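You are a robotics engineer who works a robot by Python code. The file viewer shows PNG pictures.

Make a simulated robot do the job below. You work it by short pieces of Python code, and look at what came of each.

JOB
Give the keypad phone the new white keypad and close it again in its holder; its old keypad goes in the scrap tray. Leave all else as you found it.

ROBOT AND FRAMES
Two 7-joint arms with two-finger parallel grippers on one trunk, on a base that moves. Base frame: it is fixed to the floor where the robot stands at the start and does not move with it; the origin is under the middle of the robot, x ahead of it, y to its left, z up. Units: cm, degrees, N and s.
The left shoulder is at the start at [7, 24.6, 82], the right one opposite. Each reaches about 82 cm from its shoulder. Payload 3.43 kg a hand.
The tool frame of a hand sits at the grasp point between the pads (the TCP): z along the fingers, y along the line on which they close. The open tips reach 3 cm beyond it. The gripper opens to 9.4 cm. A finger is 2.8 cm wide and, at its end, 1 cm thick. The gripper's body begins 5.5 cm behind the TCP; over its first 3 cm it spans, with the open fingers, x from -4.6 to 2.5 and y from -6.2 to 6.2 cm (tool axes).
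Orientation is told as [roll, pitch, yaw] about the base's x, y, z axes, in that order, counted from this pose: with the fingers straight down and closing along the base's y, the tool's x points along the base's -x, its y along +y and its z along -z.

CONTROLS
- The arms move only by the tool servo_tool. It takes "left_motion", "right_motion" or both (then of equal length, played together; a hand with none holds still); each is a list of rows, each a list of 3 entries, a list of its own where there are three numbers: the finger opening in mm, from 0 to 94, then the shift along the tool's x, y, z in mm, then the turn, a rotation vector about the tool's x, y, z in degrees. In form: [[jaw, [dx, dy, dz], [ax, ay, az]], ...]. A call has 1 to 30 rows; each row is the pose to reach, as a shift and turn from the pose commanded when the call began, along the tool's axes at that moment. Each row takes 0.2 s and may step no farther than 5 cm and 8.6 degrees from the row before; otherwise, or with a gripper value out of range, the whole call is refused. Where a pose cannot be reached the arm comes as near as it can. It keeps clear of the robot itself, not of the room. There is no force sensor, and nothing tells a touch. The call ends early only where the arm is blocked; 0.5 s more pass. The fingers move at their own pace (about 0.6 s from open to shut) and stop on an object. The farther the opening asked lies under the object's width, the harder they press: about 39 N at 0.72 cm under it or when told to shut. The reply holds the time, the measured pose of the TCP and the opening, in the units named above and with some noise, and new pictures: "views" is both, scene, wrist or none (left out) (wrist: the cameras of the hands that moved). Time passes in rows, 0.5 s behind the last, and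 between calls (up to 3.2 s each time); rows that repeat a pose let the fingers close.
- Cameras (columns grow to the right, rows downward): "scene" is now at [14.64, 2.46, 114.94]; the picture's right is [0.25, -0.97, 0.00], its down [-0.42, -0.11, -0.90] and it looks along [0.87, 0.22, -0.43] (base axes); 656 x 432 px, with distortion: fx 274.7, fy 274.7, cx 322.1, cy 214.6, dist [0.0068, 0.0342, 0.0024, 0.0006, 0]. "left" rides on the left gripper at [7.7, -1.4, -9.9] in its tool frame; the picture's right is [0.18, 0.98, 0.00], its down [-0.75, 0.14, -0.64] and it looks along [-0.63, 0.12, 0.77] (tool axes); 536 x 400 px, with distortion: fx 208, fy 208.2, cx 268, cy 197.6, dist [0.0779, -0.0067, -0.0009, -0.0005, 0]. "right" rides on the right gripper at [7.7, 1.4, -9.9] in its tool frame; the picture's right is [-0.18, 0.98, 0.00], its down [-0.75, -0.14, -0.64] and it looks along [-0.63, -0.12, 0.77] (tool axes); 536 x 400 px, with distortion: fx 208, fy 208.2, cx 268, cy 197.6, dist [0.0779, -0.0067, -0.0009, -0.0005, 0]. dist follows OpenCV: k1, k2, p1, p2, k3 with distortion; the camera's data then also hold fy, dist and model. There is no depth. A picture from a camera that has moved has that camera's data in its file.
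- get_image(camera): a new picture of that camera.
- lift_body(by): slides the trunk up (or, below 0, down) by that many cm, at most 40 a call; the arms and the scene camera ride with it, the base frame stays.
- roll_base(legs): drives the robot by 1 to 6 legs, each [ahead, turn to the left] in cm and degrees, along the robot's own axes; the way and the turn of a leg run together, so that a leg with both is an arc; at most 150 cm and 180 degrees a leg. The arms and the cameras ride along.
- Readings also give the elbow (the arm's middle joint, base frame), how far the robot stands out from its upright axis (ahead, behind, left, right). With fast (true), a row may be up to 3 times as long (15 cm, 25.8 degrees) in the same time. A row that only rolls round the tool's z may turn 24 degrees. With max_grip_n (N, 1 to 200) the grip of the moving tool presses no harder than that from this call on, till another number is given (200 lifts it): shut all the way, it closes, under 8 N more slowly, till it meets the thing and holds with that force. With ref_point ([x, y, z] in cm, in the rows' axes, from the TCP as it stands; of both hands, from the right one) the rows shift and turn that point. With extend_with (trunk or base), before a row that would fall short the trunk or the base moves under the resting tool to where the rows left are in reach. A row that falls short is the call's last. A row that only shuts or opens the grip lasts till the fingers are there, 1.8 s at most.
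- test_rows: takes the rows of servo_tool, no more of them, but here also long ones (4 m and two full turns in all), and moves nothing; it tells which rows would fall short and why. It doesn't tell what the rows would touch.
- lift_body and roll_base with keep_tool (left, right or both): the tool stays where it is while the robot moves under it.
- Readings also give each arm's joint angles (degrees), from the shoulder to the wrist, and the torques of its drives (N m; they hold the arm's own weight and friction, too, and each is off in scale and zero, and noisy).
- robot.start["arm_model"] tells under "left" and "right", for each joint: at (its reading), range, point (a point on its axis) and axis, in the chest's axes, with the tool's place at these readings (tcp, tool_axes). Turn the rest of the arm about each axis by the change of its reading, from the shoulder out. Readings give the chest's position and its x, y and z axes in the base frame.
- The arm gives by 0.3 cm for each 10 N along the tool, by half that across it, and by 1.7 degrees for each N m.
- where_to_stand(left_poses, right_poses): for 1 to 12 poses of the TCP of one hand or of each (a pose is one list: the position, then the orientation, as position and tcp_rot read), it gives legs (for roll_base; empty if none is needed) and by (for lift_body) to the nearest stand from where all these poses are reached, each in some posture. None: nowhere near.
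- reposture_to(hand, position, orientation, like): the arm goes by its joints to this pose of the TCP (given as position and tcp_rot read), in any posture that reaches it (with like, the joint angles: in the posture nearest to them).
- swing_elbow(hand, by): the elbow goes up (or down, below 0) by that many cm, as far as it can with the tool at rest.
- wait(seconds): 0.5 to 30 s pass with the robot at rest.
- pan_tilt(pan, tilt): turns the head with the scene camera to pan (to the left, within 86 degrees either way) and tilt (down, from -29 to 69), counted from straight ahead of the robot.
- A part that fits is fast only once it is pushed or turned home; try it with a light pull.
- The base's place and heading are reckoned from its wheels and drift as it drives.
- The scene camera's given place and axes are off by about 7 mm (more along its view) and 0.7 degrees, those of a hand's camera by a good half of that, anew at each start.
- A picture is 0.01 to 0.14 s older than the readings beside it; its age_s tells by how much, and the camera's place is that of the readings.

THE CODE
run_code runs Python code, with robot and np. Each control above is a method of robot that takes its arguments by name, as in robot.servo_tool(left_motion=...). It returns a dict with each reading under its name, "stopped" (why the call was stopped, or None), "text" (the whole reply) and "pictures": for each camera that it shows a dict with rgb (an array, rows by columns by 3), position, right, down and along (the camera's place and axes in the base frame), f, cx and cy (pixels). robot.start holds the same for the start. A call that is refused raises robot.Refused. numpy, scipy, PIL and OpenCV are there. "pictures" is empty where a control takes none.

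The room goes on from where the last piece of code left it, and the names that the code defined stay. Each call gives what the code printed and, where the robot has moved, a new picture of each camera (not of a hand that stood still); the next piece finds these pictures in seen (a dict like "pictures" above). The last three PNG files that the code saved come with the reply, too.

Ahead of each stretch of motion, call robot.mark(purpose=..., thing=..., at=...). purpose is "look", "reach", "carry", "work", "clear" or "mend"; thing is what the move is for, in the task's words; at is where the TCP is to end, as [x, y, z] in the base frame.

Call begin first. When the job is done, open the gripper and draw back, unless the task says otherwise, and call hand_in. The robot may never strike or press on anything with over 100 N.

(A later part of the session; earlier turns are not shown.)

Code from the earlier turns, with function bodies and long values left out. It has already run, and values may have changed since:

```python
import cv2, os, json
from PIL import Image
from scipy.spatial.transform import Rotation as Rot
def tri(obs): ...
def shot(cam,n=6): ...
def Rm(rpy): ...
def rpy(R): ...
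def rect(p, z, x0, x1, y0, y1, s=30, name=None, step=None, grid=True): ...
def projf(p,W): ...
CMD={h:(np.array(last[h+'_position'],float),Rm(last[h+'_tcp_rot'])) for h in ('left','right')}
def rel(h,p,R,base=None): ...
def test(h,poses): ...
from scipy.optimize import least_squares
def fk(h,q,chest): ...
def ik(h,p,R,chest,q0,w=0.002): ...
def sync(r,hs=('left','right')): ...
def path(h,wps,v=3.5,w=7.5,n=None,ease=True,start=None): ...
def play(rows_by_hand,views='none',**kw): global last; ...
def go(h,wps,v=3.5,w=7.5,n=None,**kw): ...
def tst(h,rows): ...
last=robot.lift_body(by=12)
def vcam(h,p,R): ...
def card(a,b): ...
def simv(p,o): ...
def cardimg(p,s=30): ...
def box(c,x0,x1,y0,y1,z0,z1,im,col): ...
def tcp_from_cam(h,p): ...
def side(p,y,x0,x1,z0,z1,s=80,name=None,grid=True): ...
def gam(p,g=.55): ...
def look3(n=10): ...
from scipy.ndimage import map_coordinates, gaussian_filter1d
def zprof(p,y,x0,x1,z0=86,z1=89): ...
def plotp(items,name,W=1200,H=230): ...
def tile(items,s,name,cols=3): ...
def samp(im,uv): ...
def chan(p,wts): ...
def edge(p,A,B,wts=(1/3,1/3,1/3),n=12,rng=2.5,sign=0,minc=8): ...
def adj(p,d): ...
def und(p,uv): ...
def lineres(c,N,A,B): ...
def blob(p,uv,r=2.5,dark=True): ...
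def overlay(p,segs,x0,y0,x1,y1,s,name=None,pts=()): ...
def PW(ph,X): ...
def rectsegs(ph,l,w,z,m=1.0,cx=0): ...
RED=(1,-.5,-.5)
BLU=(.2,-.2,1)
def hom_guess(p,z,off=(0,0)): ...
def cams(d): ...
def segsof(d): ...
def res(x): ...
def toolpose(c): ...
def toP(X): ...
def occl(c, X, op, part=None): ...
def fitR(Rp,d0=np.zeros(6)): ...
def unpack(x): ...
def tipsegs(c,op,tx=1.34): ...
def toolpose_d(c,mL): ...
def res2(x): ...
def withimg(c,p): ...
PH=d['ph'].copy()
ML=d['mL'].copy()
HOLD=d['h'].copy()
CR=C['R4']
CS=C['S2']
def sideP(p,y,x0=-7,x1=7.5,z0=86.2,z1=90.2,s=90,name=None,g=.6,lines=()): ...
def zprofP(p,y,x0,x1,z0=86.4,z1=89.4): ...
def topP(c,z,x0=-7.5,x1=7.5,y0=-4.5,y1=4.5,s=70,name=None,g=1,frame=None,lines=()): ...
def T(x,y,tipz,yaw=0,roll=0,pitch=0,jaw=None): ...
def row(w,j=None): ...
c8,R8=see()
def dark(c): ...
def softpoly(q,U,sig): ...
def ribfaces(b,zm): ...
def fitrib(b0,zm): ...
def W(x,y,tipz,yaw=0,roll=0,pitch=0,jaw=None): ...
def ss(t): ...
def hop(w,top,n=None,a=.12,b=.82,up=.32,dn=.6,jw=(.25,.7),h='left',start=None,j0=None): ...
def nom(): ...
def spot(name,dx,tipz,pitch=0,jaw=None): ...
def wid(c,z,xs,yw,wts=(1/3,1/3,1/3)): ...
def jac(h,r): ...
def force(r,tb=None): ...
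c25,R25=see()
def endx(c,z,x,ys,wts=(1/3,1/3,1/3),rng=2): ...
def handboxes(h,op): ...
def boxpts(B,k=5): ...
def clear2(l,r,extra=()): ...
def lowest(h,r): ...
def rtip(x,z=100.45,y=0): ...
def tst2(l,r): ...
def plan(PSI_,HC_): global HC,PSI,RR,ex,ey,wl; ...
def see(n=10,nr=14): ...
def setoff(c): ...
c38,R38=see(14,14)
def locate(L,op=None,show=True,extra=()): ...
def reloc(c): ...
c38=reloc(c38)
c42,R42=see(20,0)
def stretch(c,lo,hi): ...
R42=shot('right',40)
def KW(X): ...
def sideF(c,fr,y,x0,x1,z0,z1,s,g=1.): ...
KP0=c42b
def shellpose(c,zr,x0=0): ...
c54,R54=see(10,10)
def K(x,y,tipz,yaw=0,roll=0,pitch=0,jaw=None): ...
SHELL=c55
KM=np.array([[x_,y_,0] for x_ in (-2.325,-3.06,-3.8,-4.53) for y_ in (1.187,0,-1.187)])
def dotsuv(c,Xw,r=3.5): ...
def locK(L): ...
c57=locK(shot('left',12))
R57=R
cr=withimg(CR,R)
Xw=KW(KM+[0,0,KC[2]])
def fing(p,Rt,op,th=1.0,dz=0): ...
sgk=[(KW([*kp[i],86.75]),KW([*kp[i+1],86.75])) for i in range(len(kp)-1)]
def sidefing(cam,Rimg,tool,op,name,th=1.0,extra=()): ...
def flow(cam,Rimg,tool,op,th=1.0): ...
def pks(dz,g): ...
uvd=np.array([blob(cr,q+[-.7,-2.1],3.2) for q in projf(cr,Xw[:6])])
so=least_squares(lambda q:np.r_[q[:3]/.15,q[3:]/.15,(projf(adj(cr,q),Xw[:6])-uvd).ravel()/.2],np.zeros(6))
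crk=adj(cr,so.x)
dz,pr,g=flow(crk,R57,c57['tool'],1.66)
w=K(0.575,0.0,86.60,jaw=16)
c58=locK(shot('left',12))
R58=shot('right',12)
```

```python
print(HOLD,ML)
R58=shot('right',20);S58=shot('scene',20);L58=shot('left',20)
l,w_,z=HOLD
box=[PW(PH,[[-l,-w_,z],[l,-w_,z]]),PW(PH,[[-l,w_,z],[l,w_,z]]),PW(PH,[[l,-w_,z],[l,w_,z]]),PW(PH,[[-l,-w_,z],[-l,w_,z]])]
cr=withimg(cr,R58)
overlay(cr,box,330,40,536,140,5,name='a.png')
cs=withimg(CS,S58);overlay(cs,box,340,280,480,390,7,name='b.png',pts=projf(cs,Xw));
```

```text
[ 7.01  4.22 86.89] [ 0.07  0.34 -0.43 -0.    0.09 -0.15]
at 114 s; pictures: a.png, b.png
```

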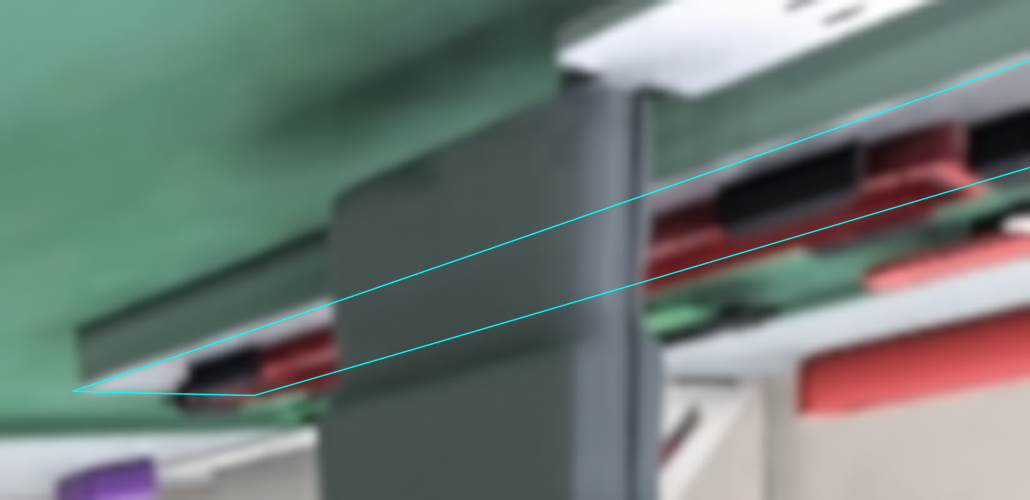

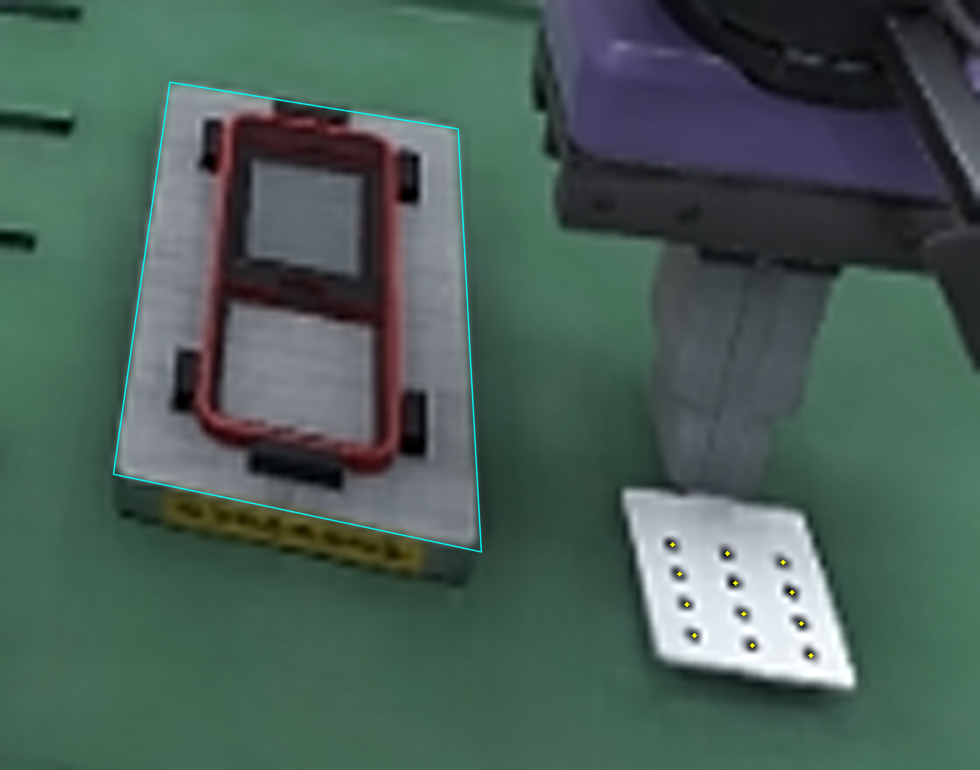

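```python
segs=[PW(PH,[[a,-w_,z],[a+1,-w_,z]]) for a in (-6.8,-5.8,-4.8,-3.8,-2.8,3.8,4.8,5.7)]
for s in segs:
    e=edge(cr,*s,BLU,n=3,rng=2.5)
    print(toP(s[0])[0].round(1),lineres(cr,und(cr,e),*s).round(2) if len(e) else None)
cl=locate(L58)
uvl=dotsuv(cl,Xw,4);uvs=np.array([blob(cs,q,1.8) for q in projf(cs,Xw)])
uvr=np.array([blob(cr,q+[-.6,-2.3],3.2) for q in projf(cr,Xw[:6])])
def tri(obs):
    out=[]
    for i in range(6):
        so=least_squares(lambda X:np.concatenate([(projf(c_,[X])[0]-u[i])*np.linalg.norm(X-c_['position'])/c_['f'] for c_,u in obs]),Xw[i]);out.append(np.r_[so.x-Xw[i],np.abs(so.fun).max()])
    return np.array(out).mean(0).round(3)
print('L+S',tri([(cl,uvl),(cs,uvs)]),'L+R',tri([(cl,uvl),(cr,uvr)]),'R+S',tri([(cr,uvr),(cs,uvs)]))
```

```text
-6.8 [1.61]
-5.8 [1.35 1.61]
-4.8 None
-3.8 [1.43]
-2.8 None
3.8 [-2.19  1.02  0.88]
4.8 [0.88 0.88 0.82]
5.7 [0.82 0.73 0.72]
located: tip [-2.654, -9.564, 86.591] rpy [-0.07  0.1   4.33] | n 46 med 0.05 corr [-0.01 -0.08  0.06  0.01 -0.03  0.05]
L+S [-0.   -0.   -0.03  0.05] L+R [ 0.01 -0.04 -0.11  0.02] R+S [ 0.03  0.01 -0.11  0.07]
at 114 s; pictures: none, as the robot has not moved
```

```python
so=least_squares(lambda q:np.r_[q[:3]/.1,q[3:]/.15,np.concatenate([lineres(adj(cr,q),und(cr,e),*s)/.2 for s in segs for e in [edge(cr,*s,BLU,n=3,rng=2.5)] if len(e)])],np.zeros(6),loss='cauchy');cr2=adj(cr,so.x);print(so.x)
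print('L+R',tri([(cl,uvl),(cr2,uvr)]),'R+S',tri([(cr2,uvr),(cs,uvs)]))
def fimg(cam,Rimg,tool,op,th=.88,s=60):
    p_,R_=tool;c_=withimg(cam,Rimg);dz=6.2-np.arange(0,7.2*s)/s;xs=np.arange(-2*s,2*s)/s
    X,D=np.meshgrid(xs,dz);P=p_+np.stack([-X.ravel(),np.full(X.size,-op/2-th),3-D.ravel()],1)@R_.T;uv=projf(c_,P).reshape(X.shape+(2,)).astype(np.float32)
    im=cv2.remap((255*(Rimg['rgb']/255.)**.6).astype(np.uint8),uv[...,0],uv[...,1],cv2.INTER_CUBIC)
    for d in (0,1,2,3,4,5,6):
        for x in range(0,im.shape[1],16): cv2.line(im,(x,int((6.2-d)*s)),(x+3,int((6.2-d)*s)),(0,255,255),1)
    return im
ims=[fimg(CR,R25,c25['tool'],3.64),fimg(CR,R42,c42['tool'],2.35),fimg(CR,R38,c38['tool'],1.55),fimg(CR,R8,c8['tool'],4.72),fimg(cr2,R58,cl['tool'],0)]
Image.fromarray(cv2.resize(np.hstack(ims),None,fx=1.4,fy=1.4,interpolation=cv2.INTER_CUBIC)).save('a.png')
```

```text
[ 0.02  0.08  0.01  0.01 -0.02  0.11]
L+R [-0.   -0.06  0.    0.05] R+S [ 0.02  0.02 -0.02  0.01]
at 114 s; pictures: a.png
```

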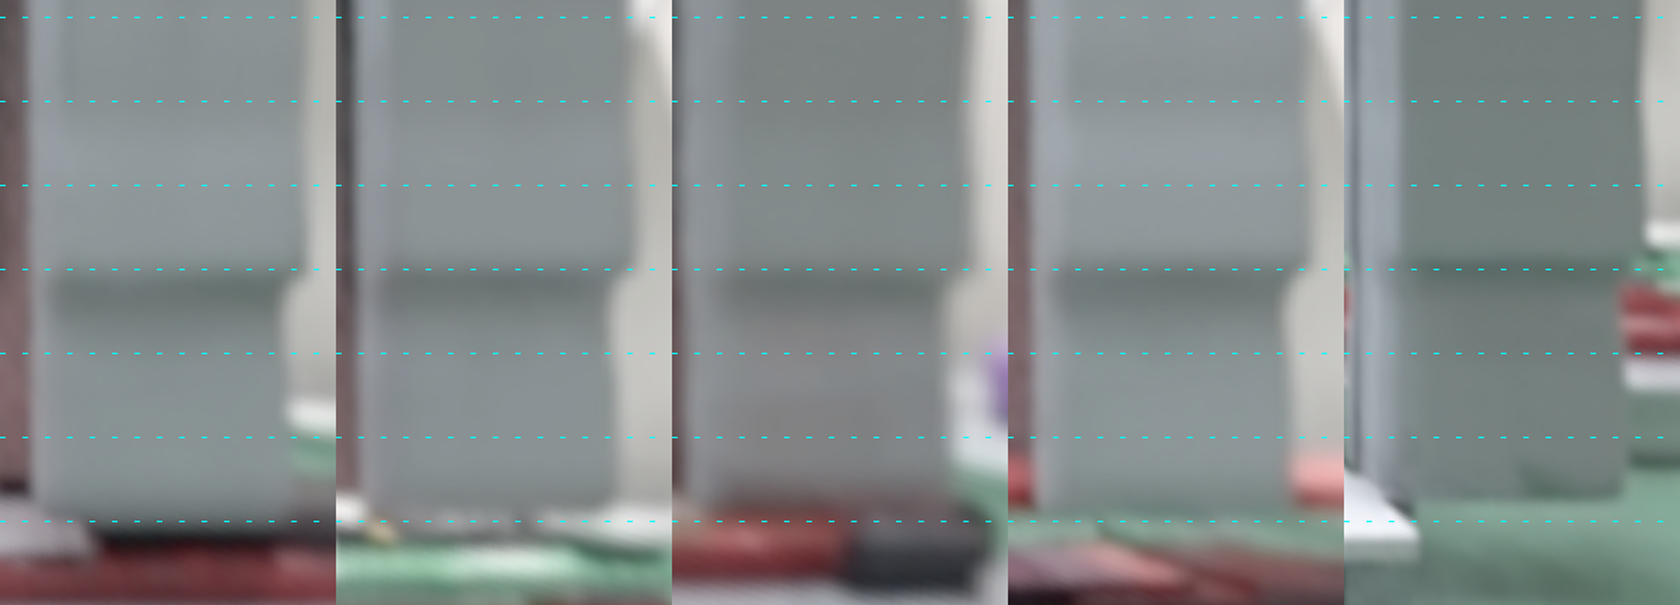

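```python
p0,R0_=CMD['left'];R1_=Rm([0,0,0.2])@R0_
p1=p0+np.array([0,0.015,-0.27])
robot.mark(purpose='mend',thing='new white keypad',at=np.round(p1,2).tolist())
play({'left':[(p0,R0_,15),(p1,R1_,15),(p1,R1_,15),(p1,R1_,0)]},max_grip_n=10)
L59=shot('left',14);c59=locK(L59)
overlay(c59,[],210,50,350,180,7,name='a.png')
R59=shot('right',14);sidefing(cr2,R59,c59['tool'],last['left_opening'],'b.png',th=.85,extra=sgk);
```

```text
Traceback (most recent call last):
  File "code93", line 4, in <module>
    play({'left':[(p0,R0_,15),(p1,R1_,15),(p1,R1_,15),(p1,R1_,0)]},max_grip_n=10)
    ~~~~^^^^^^^^^^^^^^^^^^^^^^^^^^^^^^^^^^^^^^^^^^^^^^^^^^^^^^^^^^^^^^^^^^^^^^^^^
  File "code11", line 30, in play
    last=robot.servo_tool(**a,**kw)
Refused: row 2 steps farther than a row can; nothing moved
at 114 s; pictures: scene
```

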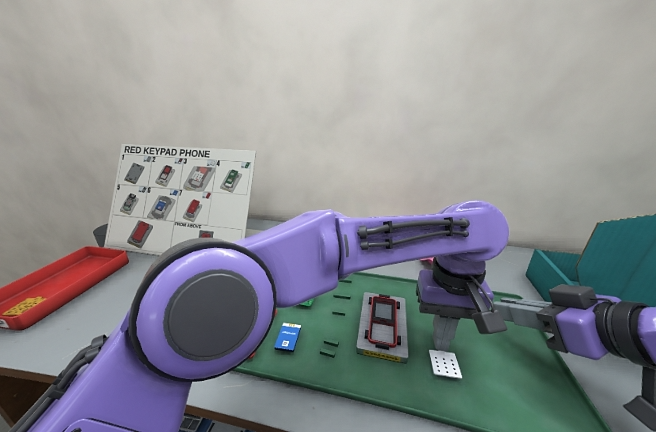

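```python
p0,R0_=CMD['left'];R1_=Rot.from_euler('z',0.15,degrees=True).as_matrix()@R0_
p1=p0+np.array([0,0.015,-0.27]);print(p0,rpy(R0_),rpy(R1_))
play({'left':[(p0,R0_,15),(p1,R1_,15),(p1,R1_,15),(p1,R1_,0)]},max_grip_n=10)
L59=shot('left',14);c59=locK(L59)
overlay(c59,[],210,50,350,180,7,name='a.png')
R59=shot('right',14);sidefing(cr2,R59,c59['tool'],last['left_opening'],'b.png',th=.85,extra=sgk);
```

```text
[77.92 18.71 89.3 ] [-0.01  0.    4.4 ] [-0.01  0.    4.55]
left t 115.4 pos [78.0, 18.82, 89.27] rot [-0.1, 0.0, 4.4] open 0.86 | cmd [77.92 18.73 89.03] [-0.01  0.    4.55]
located: tip [-2.626, -9.516, 86.31] rpy [-0.02  0.09  4.34] | n 44 med 0.04 corr [ 0.03 -0.06  0.06  0.03 -0.03  0.03]
dots: tip in keypad frame [0.589, 0.01, 86.346] rpy [0.1  0.06 4.13] KY 4.61 res 0.18 [ 0.03  0.02 -0.02 -0.05 -0.06  0.23]
at 115 s; pictures: scene, left, a.png, b.png
```

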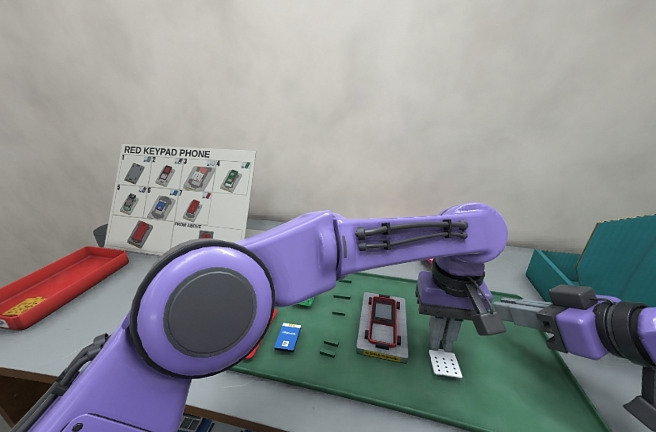

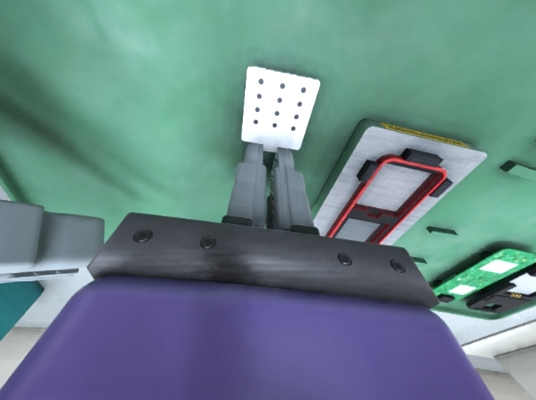

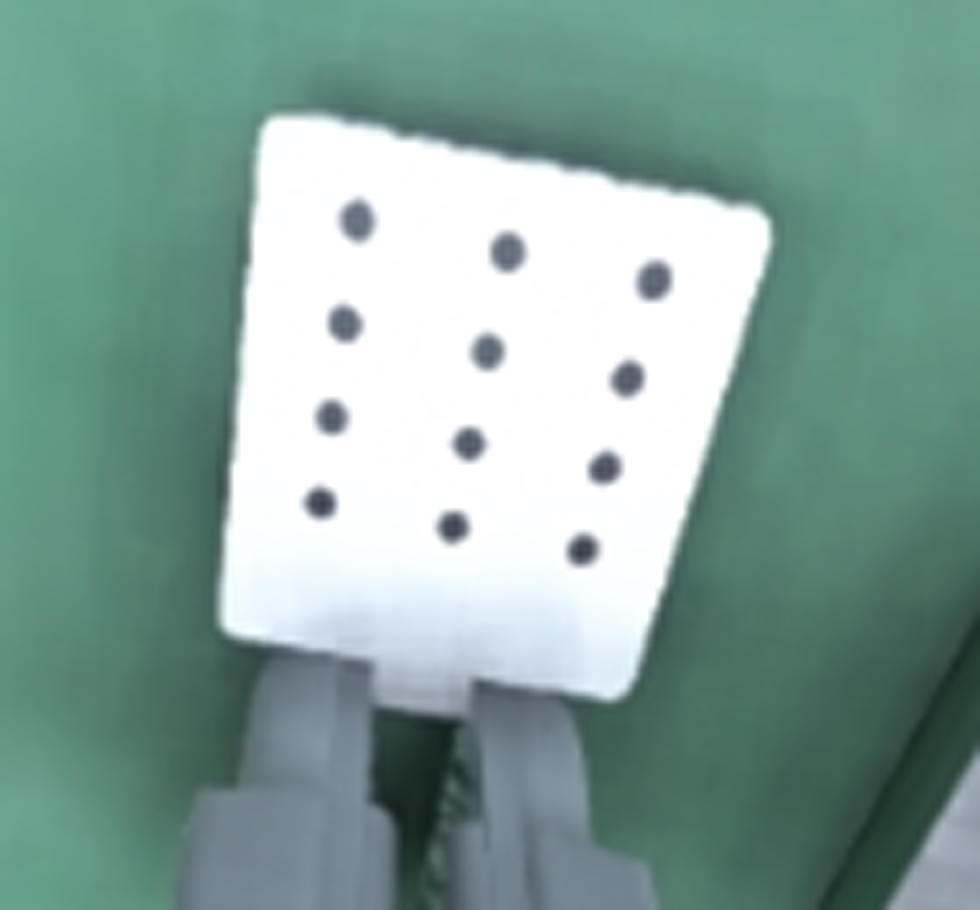

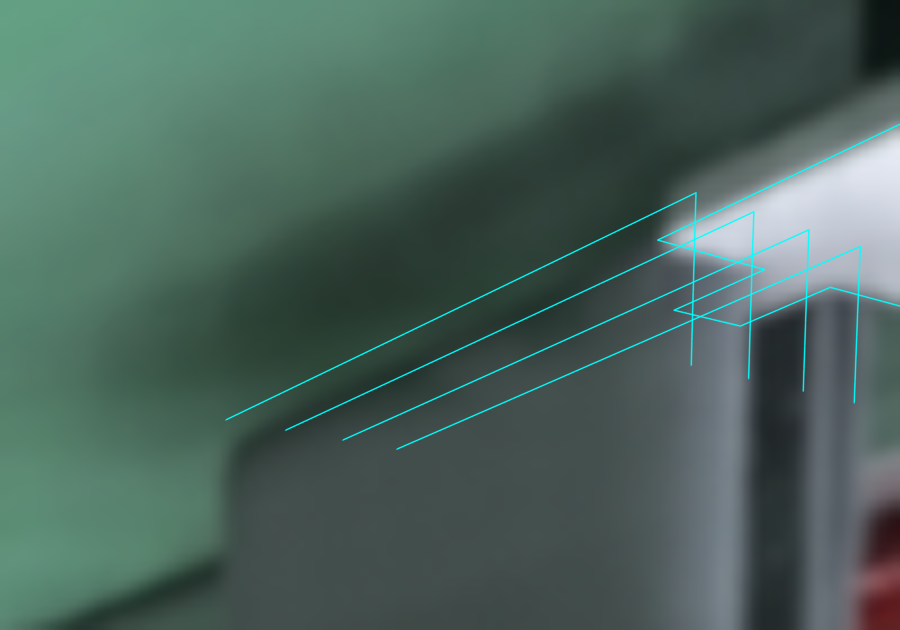

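```python
def inhand(c,q0=None,show=True):
    """keypad pose in the level tool frame (x ahead, y left, z up, origin at the tips' middle)"""
    p,R=c['tool'];Rl=R@Rm([0,0,0]).T;t=p+R@[0,0,3]
    X=lambda q:t+(Rot.from_rotvec(np.radians(q[3:])).apply(KM-[-.68,0,0])+q[:3])@Rl.T
    q=np.array([-1.27,0,.4,0,0,0.]) if q0 is None else np.array(q0);qq=q.copy()
    for it in range(3):
        uv=dotsuv(c,X(q),4.5 if it==0 else 3.5)
        so=least_squares(lambda q:np.r_[(q-qq)/np.array([.2,.2,.15,2,3,2]),(projf(c,X(q))-uv).ravel()/.07],q);q=so.x
    Xw_=X(q);ctr=toP(Xw_.mean(0));Rk=Rl@Rot.from_rotvec(np.radians(q[3:])).as_matrix()
    if show: print('in hand',q.round(3).tolist(),'res',(np.std(so.fun[6:])*.07).round(3),'| dots centre in phone frame',ctr.round(3).tolist(),'rpy',(Rot.from_matrix(Rk).as_euler('xyz',degrees=True)-[0,0,PH[2]]).round(2))
    return q,uv
q59,uv59=inhand(c59)
print(KM.mean(0))
nom()
w=T(0.59,0,88.75,jaw=0)
robot.mark(purpose='carry',thing='new white keypad',at=np.round(T(0.59,0,87.3)[0],2).tolist())
rows=hop(w,92.4,n=12,a=.2,b=.85,up=.35,dn=.7)
for r in rows: print(toP(r[0]).round(2),rpy(r[1]),round(clear2(r,(CMD['right'][0],CMD['right'][1],10)),2))
```

```text
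in hand [-1.298, -0.008, 0.325, 0.423, 3.224, 0.913] res 0.04 | dots centre in phone frame [-6.656, -9.785, 86.83] rpy [0.55 3.28 4.41]
[-3.43  0.    0.  ]
[-2.7  -9.58 89.51] [-0.01  0.    4.55] 1.6
[-2.7  -9.58 90.6 ] [-0.01  0.    4.55] 1.6
[-2.65 -9.42 91.73] [-0.01  0.    4.49] 1.76
[-2.35 -8.53 92.38] [-0.02  0.    4.15] 2.64
[-1.87 -7.08 92.4 ] [-0.04  0.    3.6 ] 4.1
[-1.28 -5.32 92.4 ] [-0.06  0.    2.92] 5.93
[-0.67 -3.48 92.4 ] [-0.08  0.    2.22] 7.85
[-0.12 -1.82 92.4 ] [-0.1   0.    1.58] 9.61
[ 0.3  -0.56 92.33] [-0.11  0.    1.1 ] 10.93
[ 0.49  0.03 92.03] [-0.12  0.    0.88] 11.56
[ 0.5   0.05 91.68] [-0.12  0.    0.87] 11.58
[ 0.5   0.05 91.51] [-0.12  0.    0.87] 11.58
at 115 s; pictures: none, as the robot has not moved
```

```python
w=T(0.59,0,88.6,jaw=0)
rows=hop(w,92.2,n=12,a=.2,b=.85,up=.35,dn=.7)
play({'left':rows})
c60,R60=see(16,16)
q60,uv60=inhand(c60,q59)
overlay(c60,[],200,40,370,200,6,name='a.png')
S=shot('scene',8);overlay(S,[],340,280,440,380,9,name='c.png')
overlay(withimg(cr2,R60),box,330,40,536,160,6,name='b.png');
```

```text
left t 118.3 pos [81.08, 28.4, 91.52] rot [0.0, 0.1, 0.9] open 0.86 | cmd [81.01 28.4  91.36] [-0.12  0.    0.87]
located: tip [0.58, 0.074, 88.701] rpy [ 0.05 -0.01  0.77] | n 56 med 0.07 corr [-0.01 -0.08  0.04  0.02 -0.21  0.04]
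in hand [-1.298, -0.006, 0.327, 0.53, 3.25, 0.928] res 0.041 | dots centre in phone frame [-3.462, 0.015, 89.183] rpy [0.61 3.23 1.06]
at 118 s; pictures: scene, left, a.png, c.png, b.png
```

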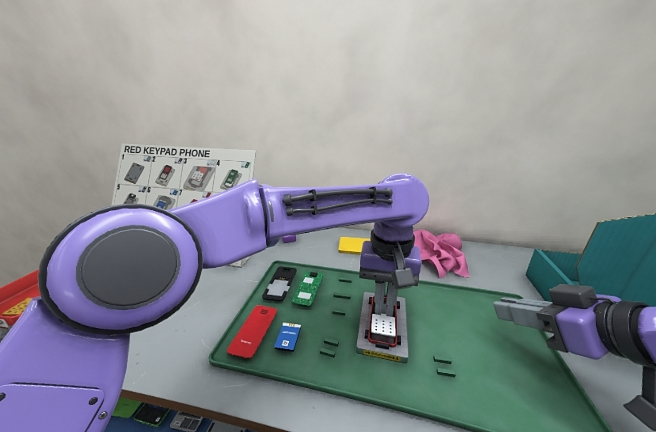

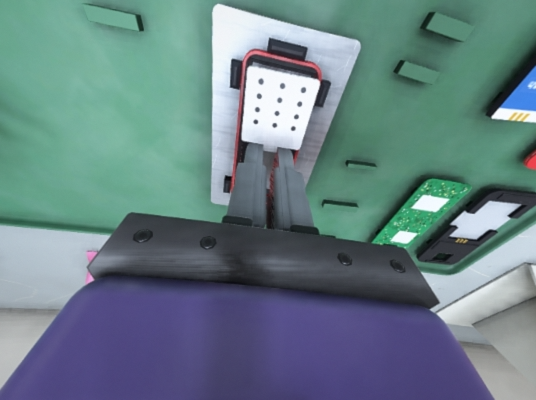

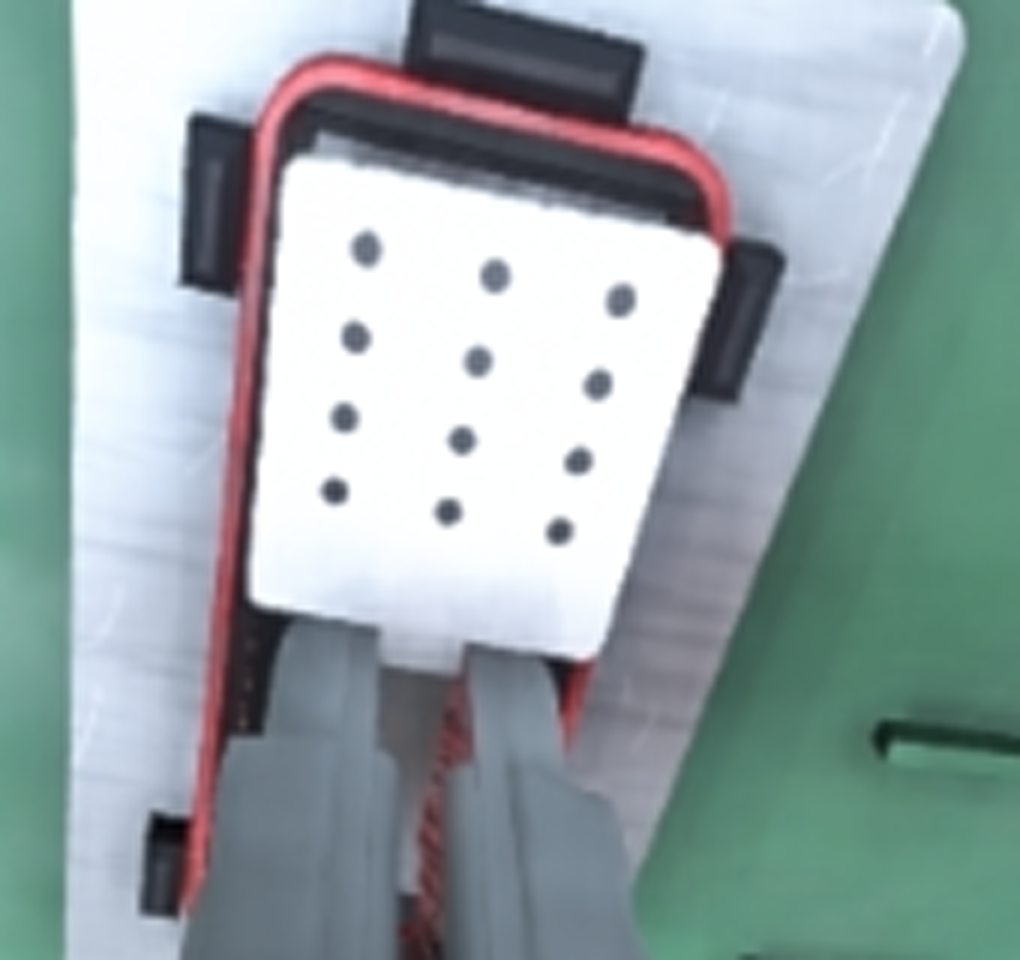

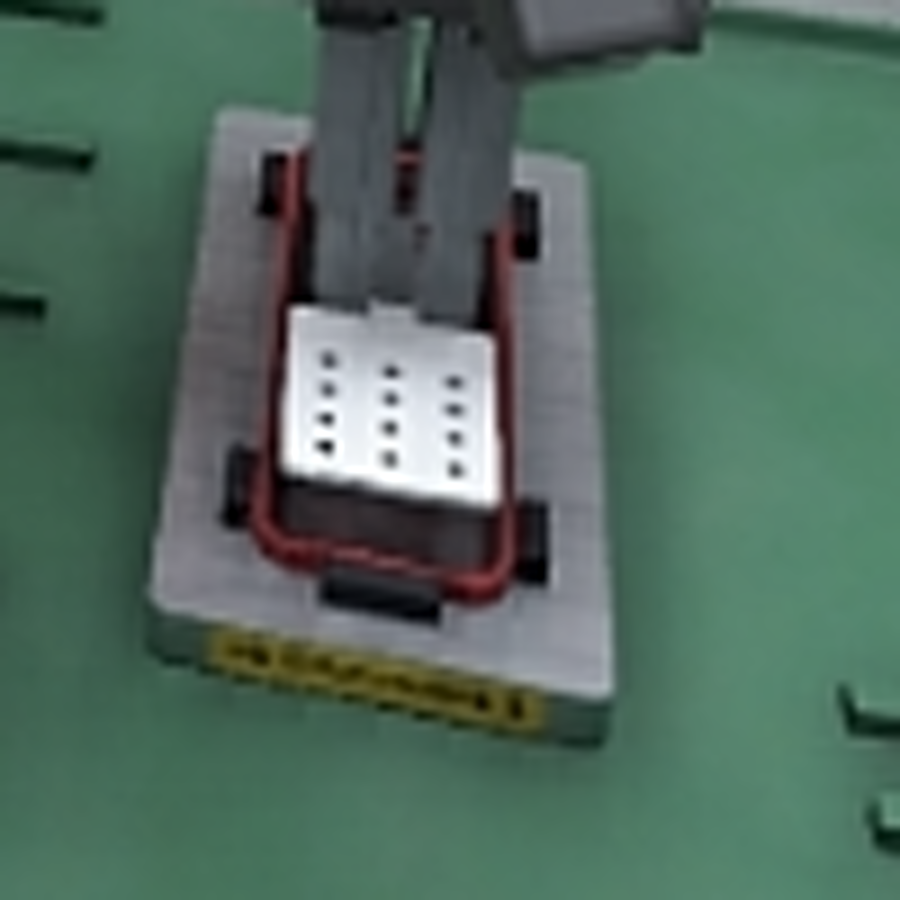

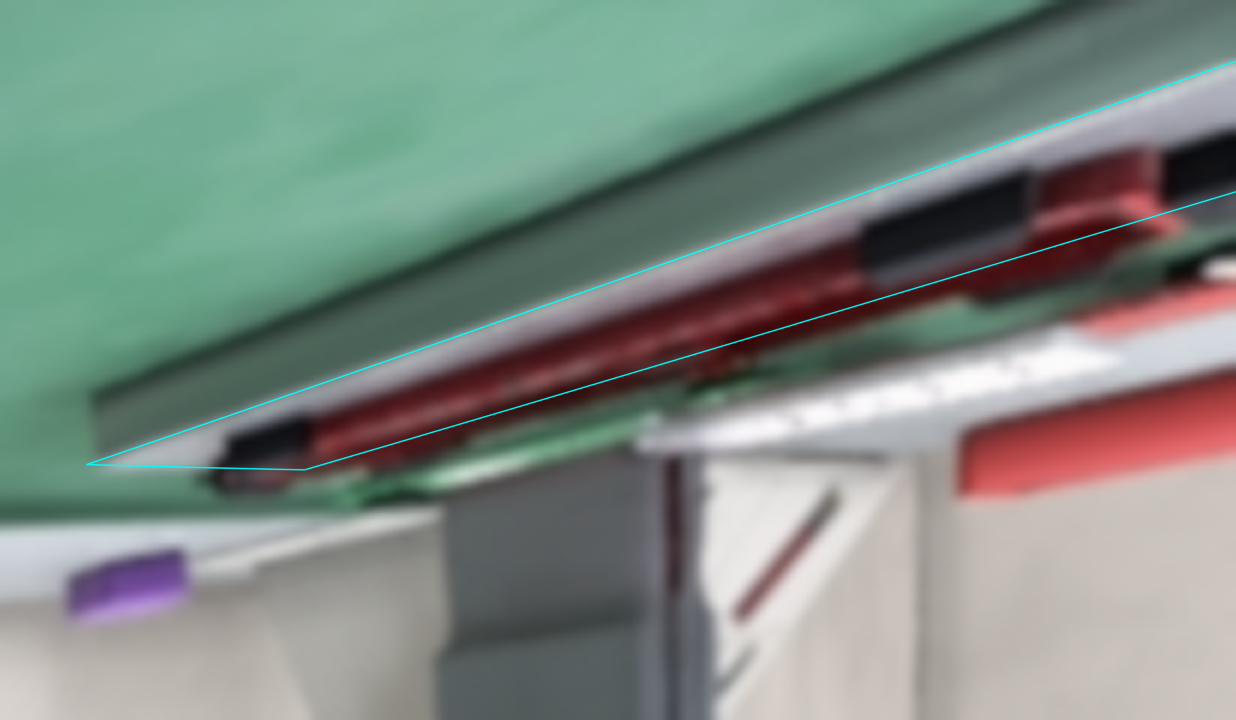

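```python
CR_old=CR
# refit side camera against an old side picture, using holder edges
def holderres(cam,Rimg):
    c_=withimg(cam,Rimg);out=[]
    sg=[PW(PH,[[a,-w_,z],[a+1,-w_,z]]) for a in np.arange(-6.8,6,1.)]
    for s in sg:
        e=edge(c_,*s,BLU,n=3,rng=2.5)
        if len(e): out.append((und(c_,e),s))
    for s in [PW(PH,[[l,-w_,85.9],[l,-w_,86.7]]),PW(PH,[[-3.475,-2.62,87.05],[-3.475,-2.62,87.3]])]:
        e=edge(c_,*s,(1/3,1/3,1/3),n=2,rng=3.5,minc=3)
        if len(e): out.append((und(c_,e),s))
    return c_,out
for cam,Ri in ((CR_old,R54),(CR_old,R42),(cr2,R60)):
    c_,E=holderres(cam,Ri);print([round(float(np.median(lineres(c_,N,*s))),2) for N,s in E])
CR=withimg(cr2,R60)
a=sideP(R60,-2.0,z0=86.4,z1=90,lines=(87.58,89.18));CR=CR_old;b=sideP(R42,-2.0,z0=86.4,z1=90,lines=(87.58,));CR=withimg(cr2,R60)
Image.fromarray(np.vstack([a,b])).save('a.png')
qo,uvo=inhand(KP0,[-1.25,0,-1.88,0,0,0])
Image.fromarray(np.hstack([topP(KP0,87.36,-6.5,2,-3.2,3.2,80,g=.7),topP(SHELL,87.36,-6.5,2,-3.2,3.2,80,g=.7)])).save('b.png')
```

```text
[0.01, -0.02, 0.07, 0.07, 0.08, 0.16, 0.15, 0.2, 0.35, 0.18, 0.09, -0.33, -0.33, -1.85, 0.94]
[0.33, 0.27, 0.32, 0.32, 0.34, 0.42, 0.43, 0.23, 0.33, 0.18, 0.23, -0.08, -0.07, -1.89, 0.95]
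[0.07, 0.16, 0.38, 0.41, 0.36, 0.44, 0.5, 0.38, 0.26, 0.39, 0.05, 0.04, -1.3, 1.26]
in hand [-1.272, -0.003, -1.829, 0.518, 1.061, -0.157] res 0.063 | dots centre in phone frame [-3.449, -0.029, 87.49] rpy [0.48 1.13 0.06]
at 118 s; pictures: a.png, b.png
```

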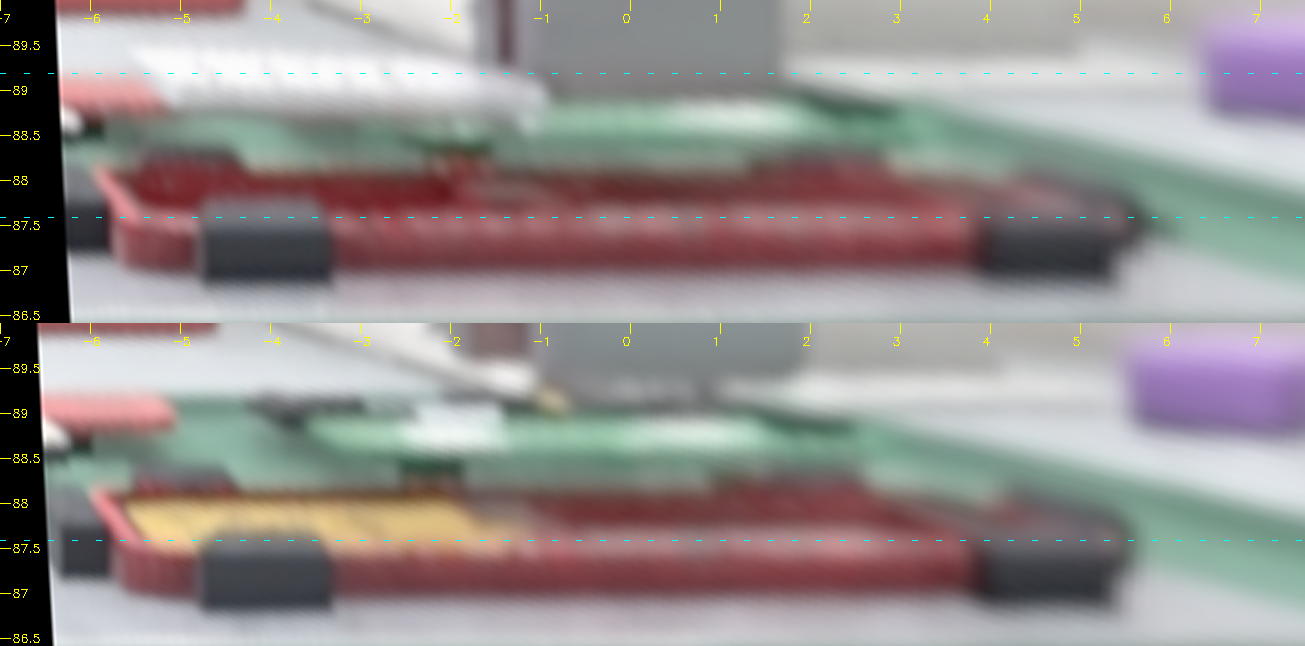

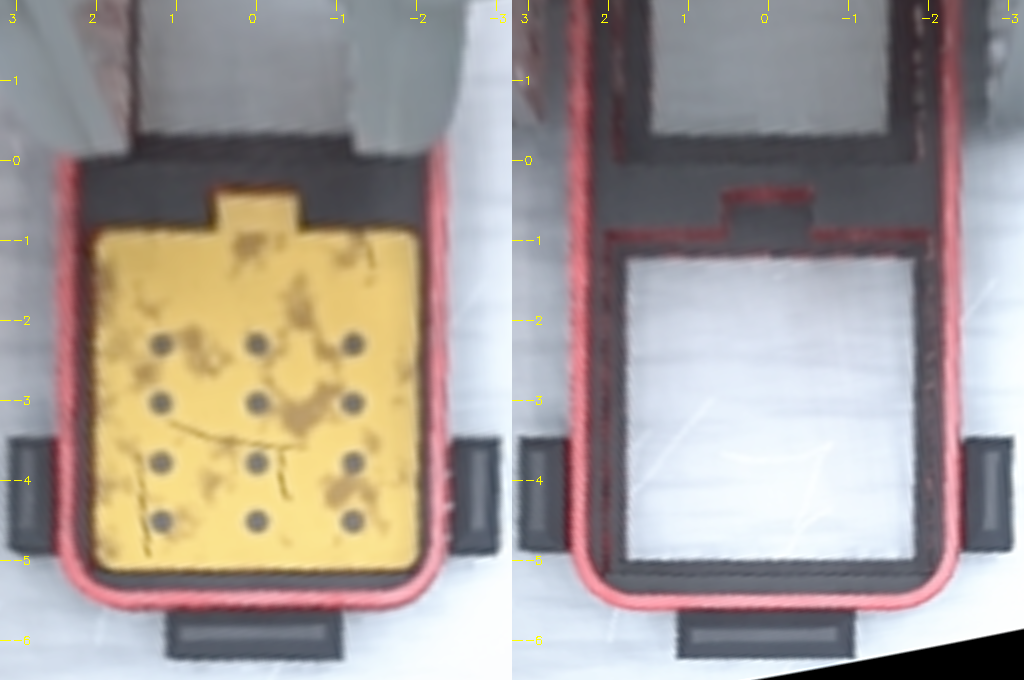

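```python
for v in (KP0,SHELL,c60): print(wid(v,87.55,(-3.2,-1.6),2.3,RED),endx(v,87.55,-5.45,(-1.5,1.5),RED),endx(v,87.55,-5.6,(-1.5,1.5),RED,1.2))
def handfor(q,ctr,krpy,tipz):
    Rk=Rot.from_euler('xyz',np.array(krpy)+[0,0,PH[2]],degrees=True);Rq=Rot.from_rotvec(np.radians(q[3:]));Rl=Rk*Rq.inv()
    d=Rl.apply(Rq.apply(KM.mean(0)-[-.68,0,0])+q[:3]);t=toP(PW(PH,[*ctr,0])-d);e=Rl.as_euler('xyz',degrees=True)
    print('hand',t[:2].round(3),e.round(2),'dots z',round(tipz+d[2],3))
    return T(t[0],t[1],tipz,yaw=e[2]-PH[2],roll=e[0],pitch=e[1],jaw=0)
setoff(c60)
w=handfor(q60,(-3.45,-.02),(.48,-.2,.06),87.85)
go('left',[w],v=.4,n=4)
c61,R61=see(16,16)
q61,uv61=inhand(c61,q60)
topP(c61,87.9,-6.5,2,-3.2,3.2,110,name='a.png',g=.8);sideP(R61,-2.0,z0=86.4,z1=90,lines=(87.58,),name='b.png');
```

```text
[-2.38  2.43] -5.414 -5.63
[-2.39  2.4 ] -5.44 -5.629
[-2.4  nan] -5.452 -5.639
hand [ 0.61 -0.03] [-0.02 -3.45 -0.23] dots z 88.089
left t 119.6 pos [80.85, 28.23, 90.63] rot [-0.1, -3.4, -0.1] open 0.86 | cmd [80.87 28.29 90.5 ] [-0.19 -3.44 -0.12]
located: tip [0.58, -0.085, 87.844] rpy [-0.25 -3.46 -0.37] | n 56 med 0.04 corr [-0.07 -0.04 -0.01  0.   -0.3   0.02]
in hand [-1.296, -0.005, 0.323, 0.499, 3.263, 0.917] res 0.038 | dots centre in phone frame [-3.482, -0.061, 88.079] rpy [ 0.22 -0.2  -0.1 ]
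at 120 s; pictures: scene, left, a.png, b.png
```

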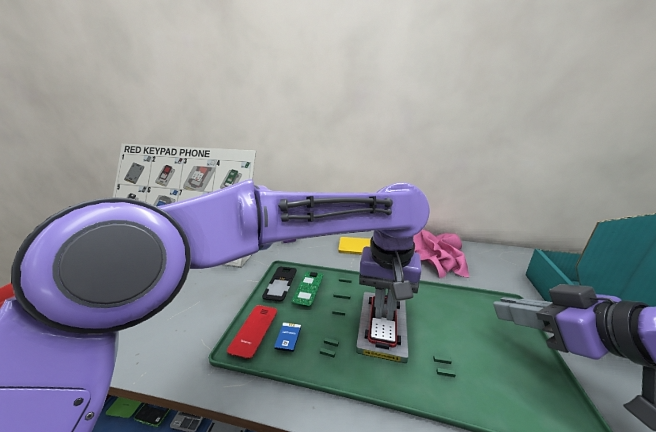

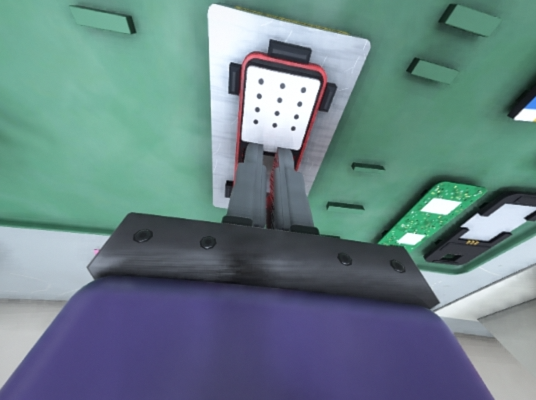

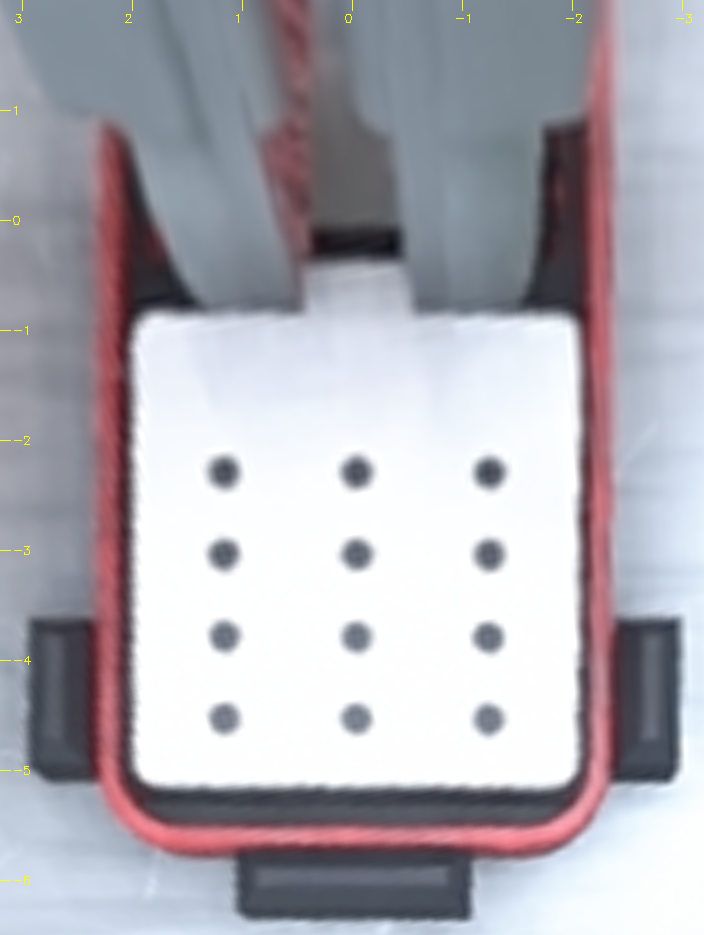

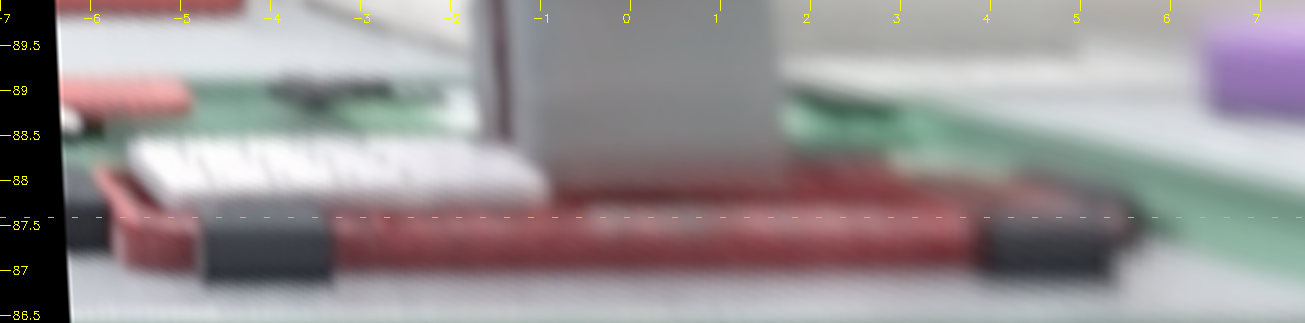

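```python
setoff(c61)
w=handfor(q61,(-3.46,-.025),(.4,-.2,.03),87.47)
go('left',[w],v=.2,n=3)
c62,R62=see(16,16)
q62,uv62=inhand(c62,q61);print(force(last))
print(wid(c62,87.55,(-3.2,-1.6),2.3,RED),endx(c62,87.55,-5.6,(-1.5,1.5),RED,1.2))
topP(c62,87.6,-6.5,2,-3.2,3.2,110,name='a.png',g=.8);sideP(R62,-2.0,z0=86.4,z1=90,lines=(87.58,),name='b.png');
```

```text
hand [ 0.6  -0.04] [-0.07 -3.46 -0.25] dots z 87.705
left t 120.6 pos [80.77, 28.4, 90.26] rot [-0.1, -3.5, -0.1] open 0.86 | cmd [80.89 28.33 90.13] [-0.01 -3.44 -0.  ]
located: tip [0.605, -0.039, 87.475] rpy [-0.02 -3.47 -0.29] | n 56 med 0.07 corr [-0.01 -0.01  0.    0.   -0.07  0.07]
in hand [-1.296, -0.006, 0.322, 0.502, 3.253, 0.912] res 0.037 | dots centre in phone frame [-3.457, -0.023, 87.707] rpy [ 0.45 -0.22 -0.01]
[-1.66 -0.41 -0.37]
[-2.4  2.4] -5.633
at 121 s; pictures: scene, left, a.png, b.png
```

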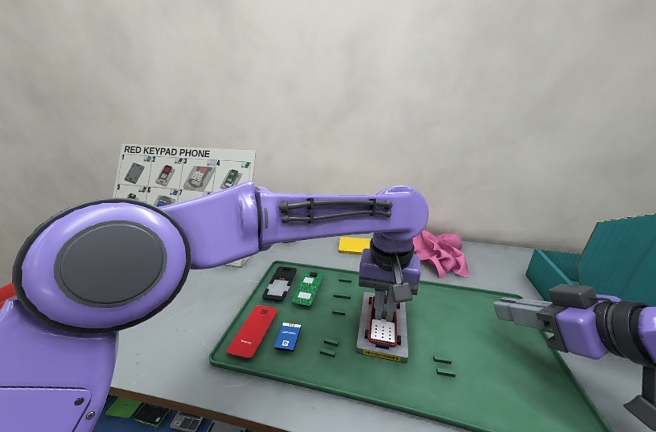

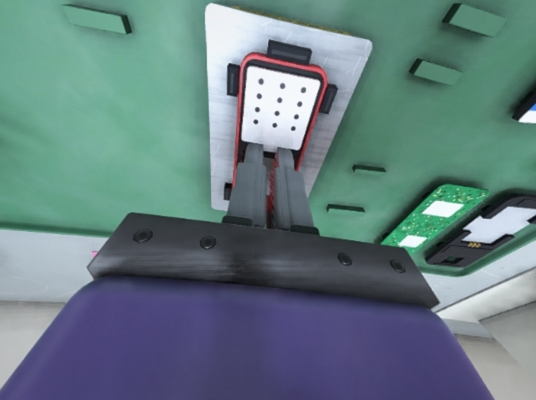

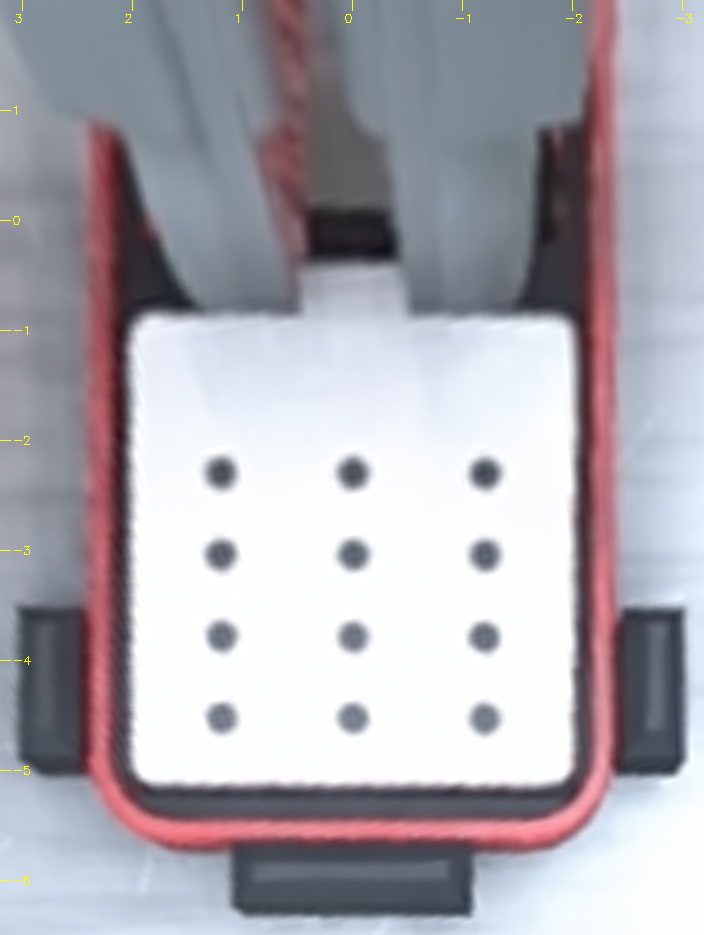

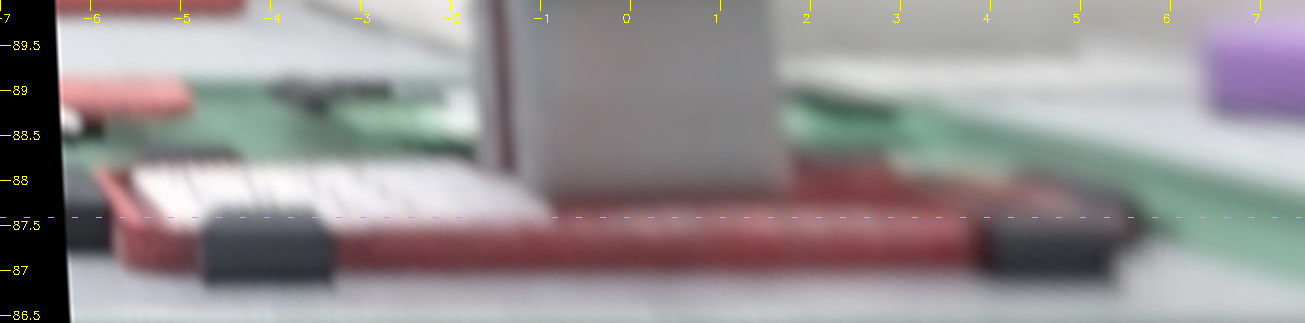

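```python
p0,R0_=CMD['left'];p1=p0+[0,0,-.2]
play({'left':[(p0+[0,0,-.1],R0_,0),(p1,R0_,0)]})
c63,R63=see(16,16)
q63,uv63=inhand(c63,q62);print(force(last))
print(wid(c63,87.55,(-3.2,-1.6),2.3,RED),endx(c63,87.55,-5.6,(-1.5,1.5),RED,1.2))
topP(c63,87.45,-6.5,2,-3.2,3.2,110,name='a.png',g=.8);sideP(R63,-2.0,z0=86.4,z1=90,lines=(87.58,),name='b.png');
```

```text
left t 121.2 pos [80.77, 28.4, 90.25] rot [-0.1, -3.5, -0.1] open 0.86 | cmd [80.89 28.33 89.93] [-0.01 -3.44 -0.  ]
located: tip [0.605, -0.038, 87.467] rpy [-0.03 -3.47 -0.27] | n 56 med 0.07 corr [-0.01 -0.01  0.    0.   -0.06  0.08]
in hand [-1.294, -0.005, 0.324, 0.516, 3.224, 0.911] res 0.037 | dots centre in phone frame [-3.455, -0.023, 87.7] rpy [ 0.45 -0.25  0.01]
[-0.8  -1.26 -4.35]
[-2.4  2.4] -5.631
at 121 s; pictures: scene, a.png, b.png
```

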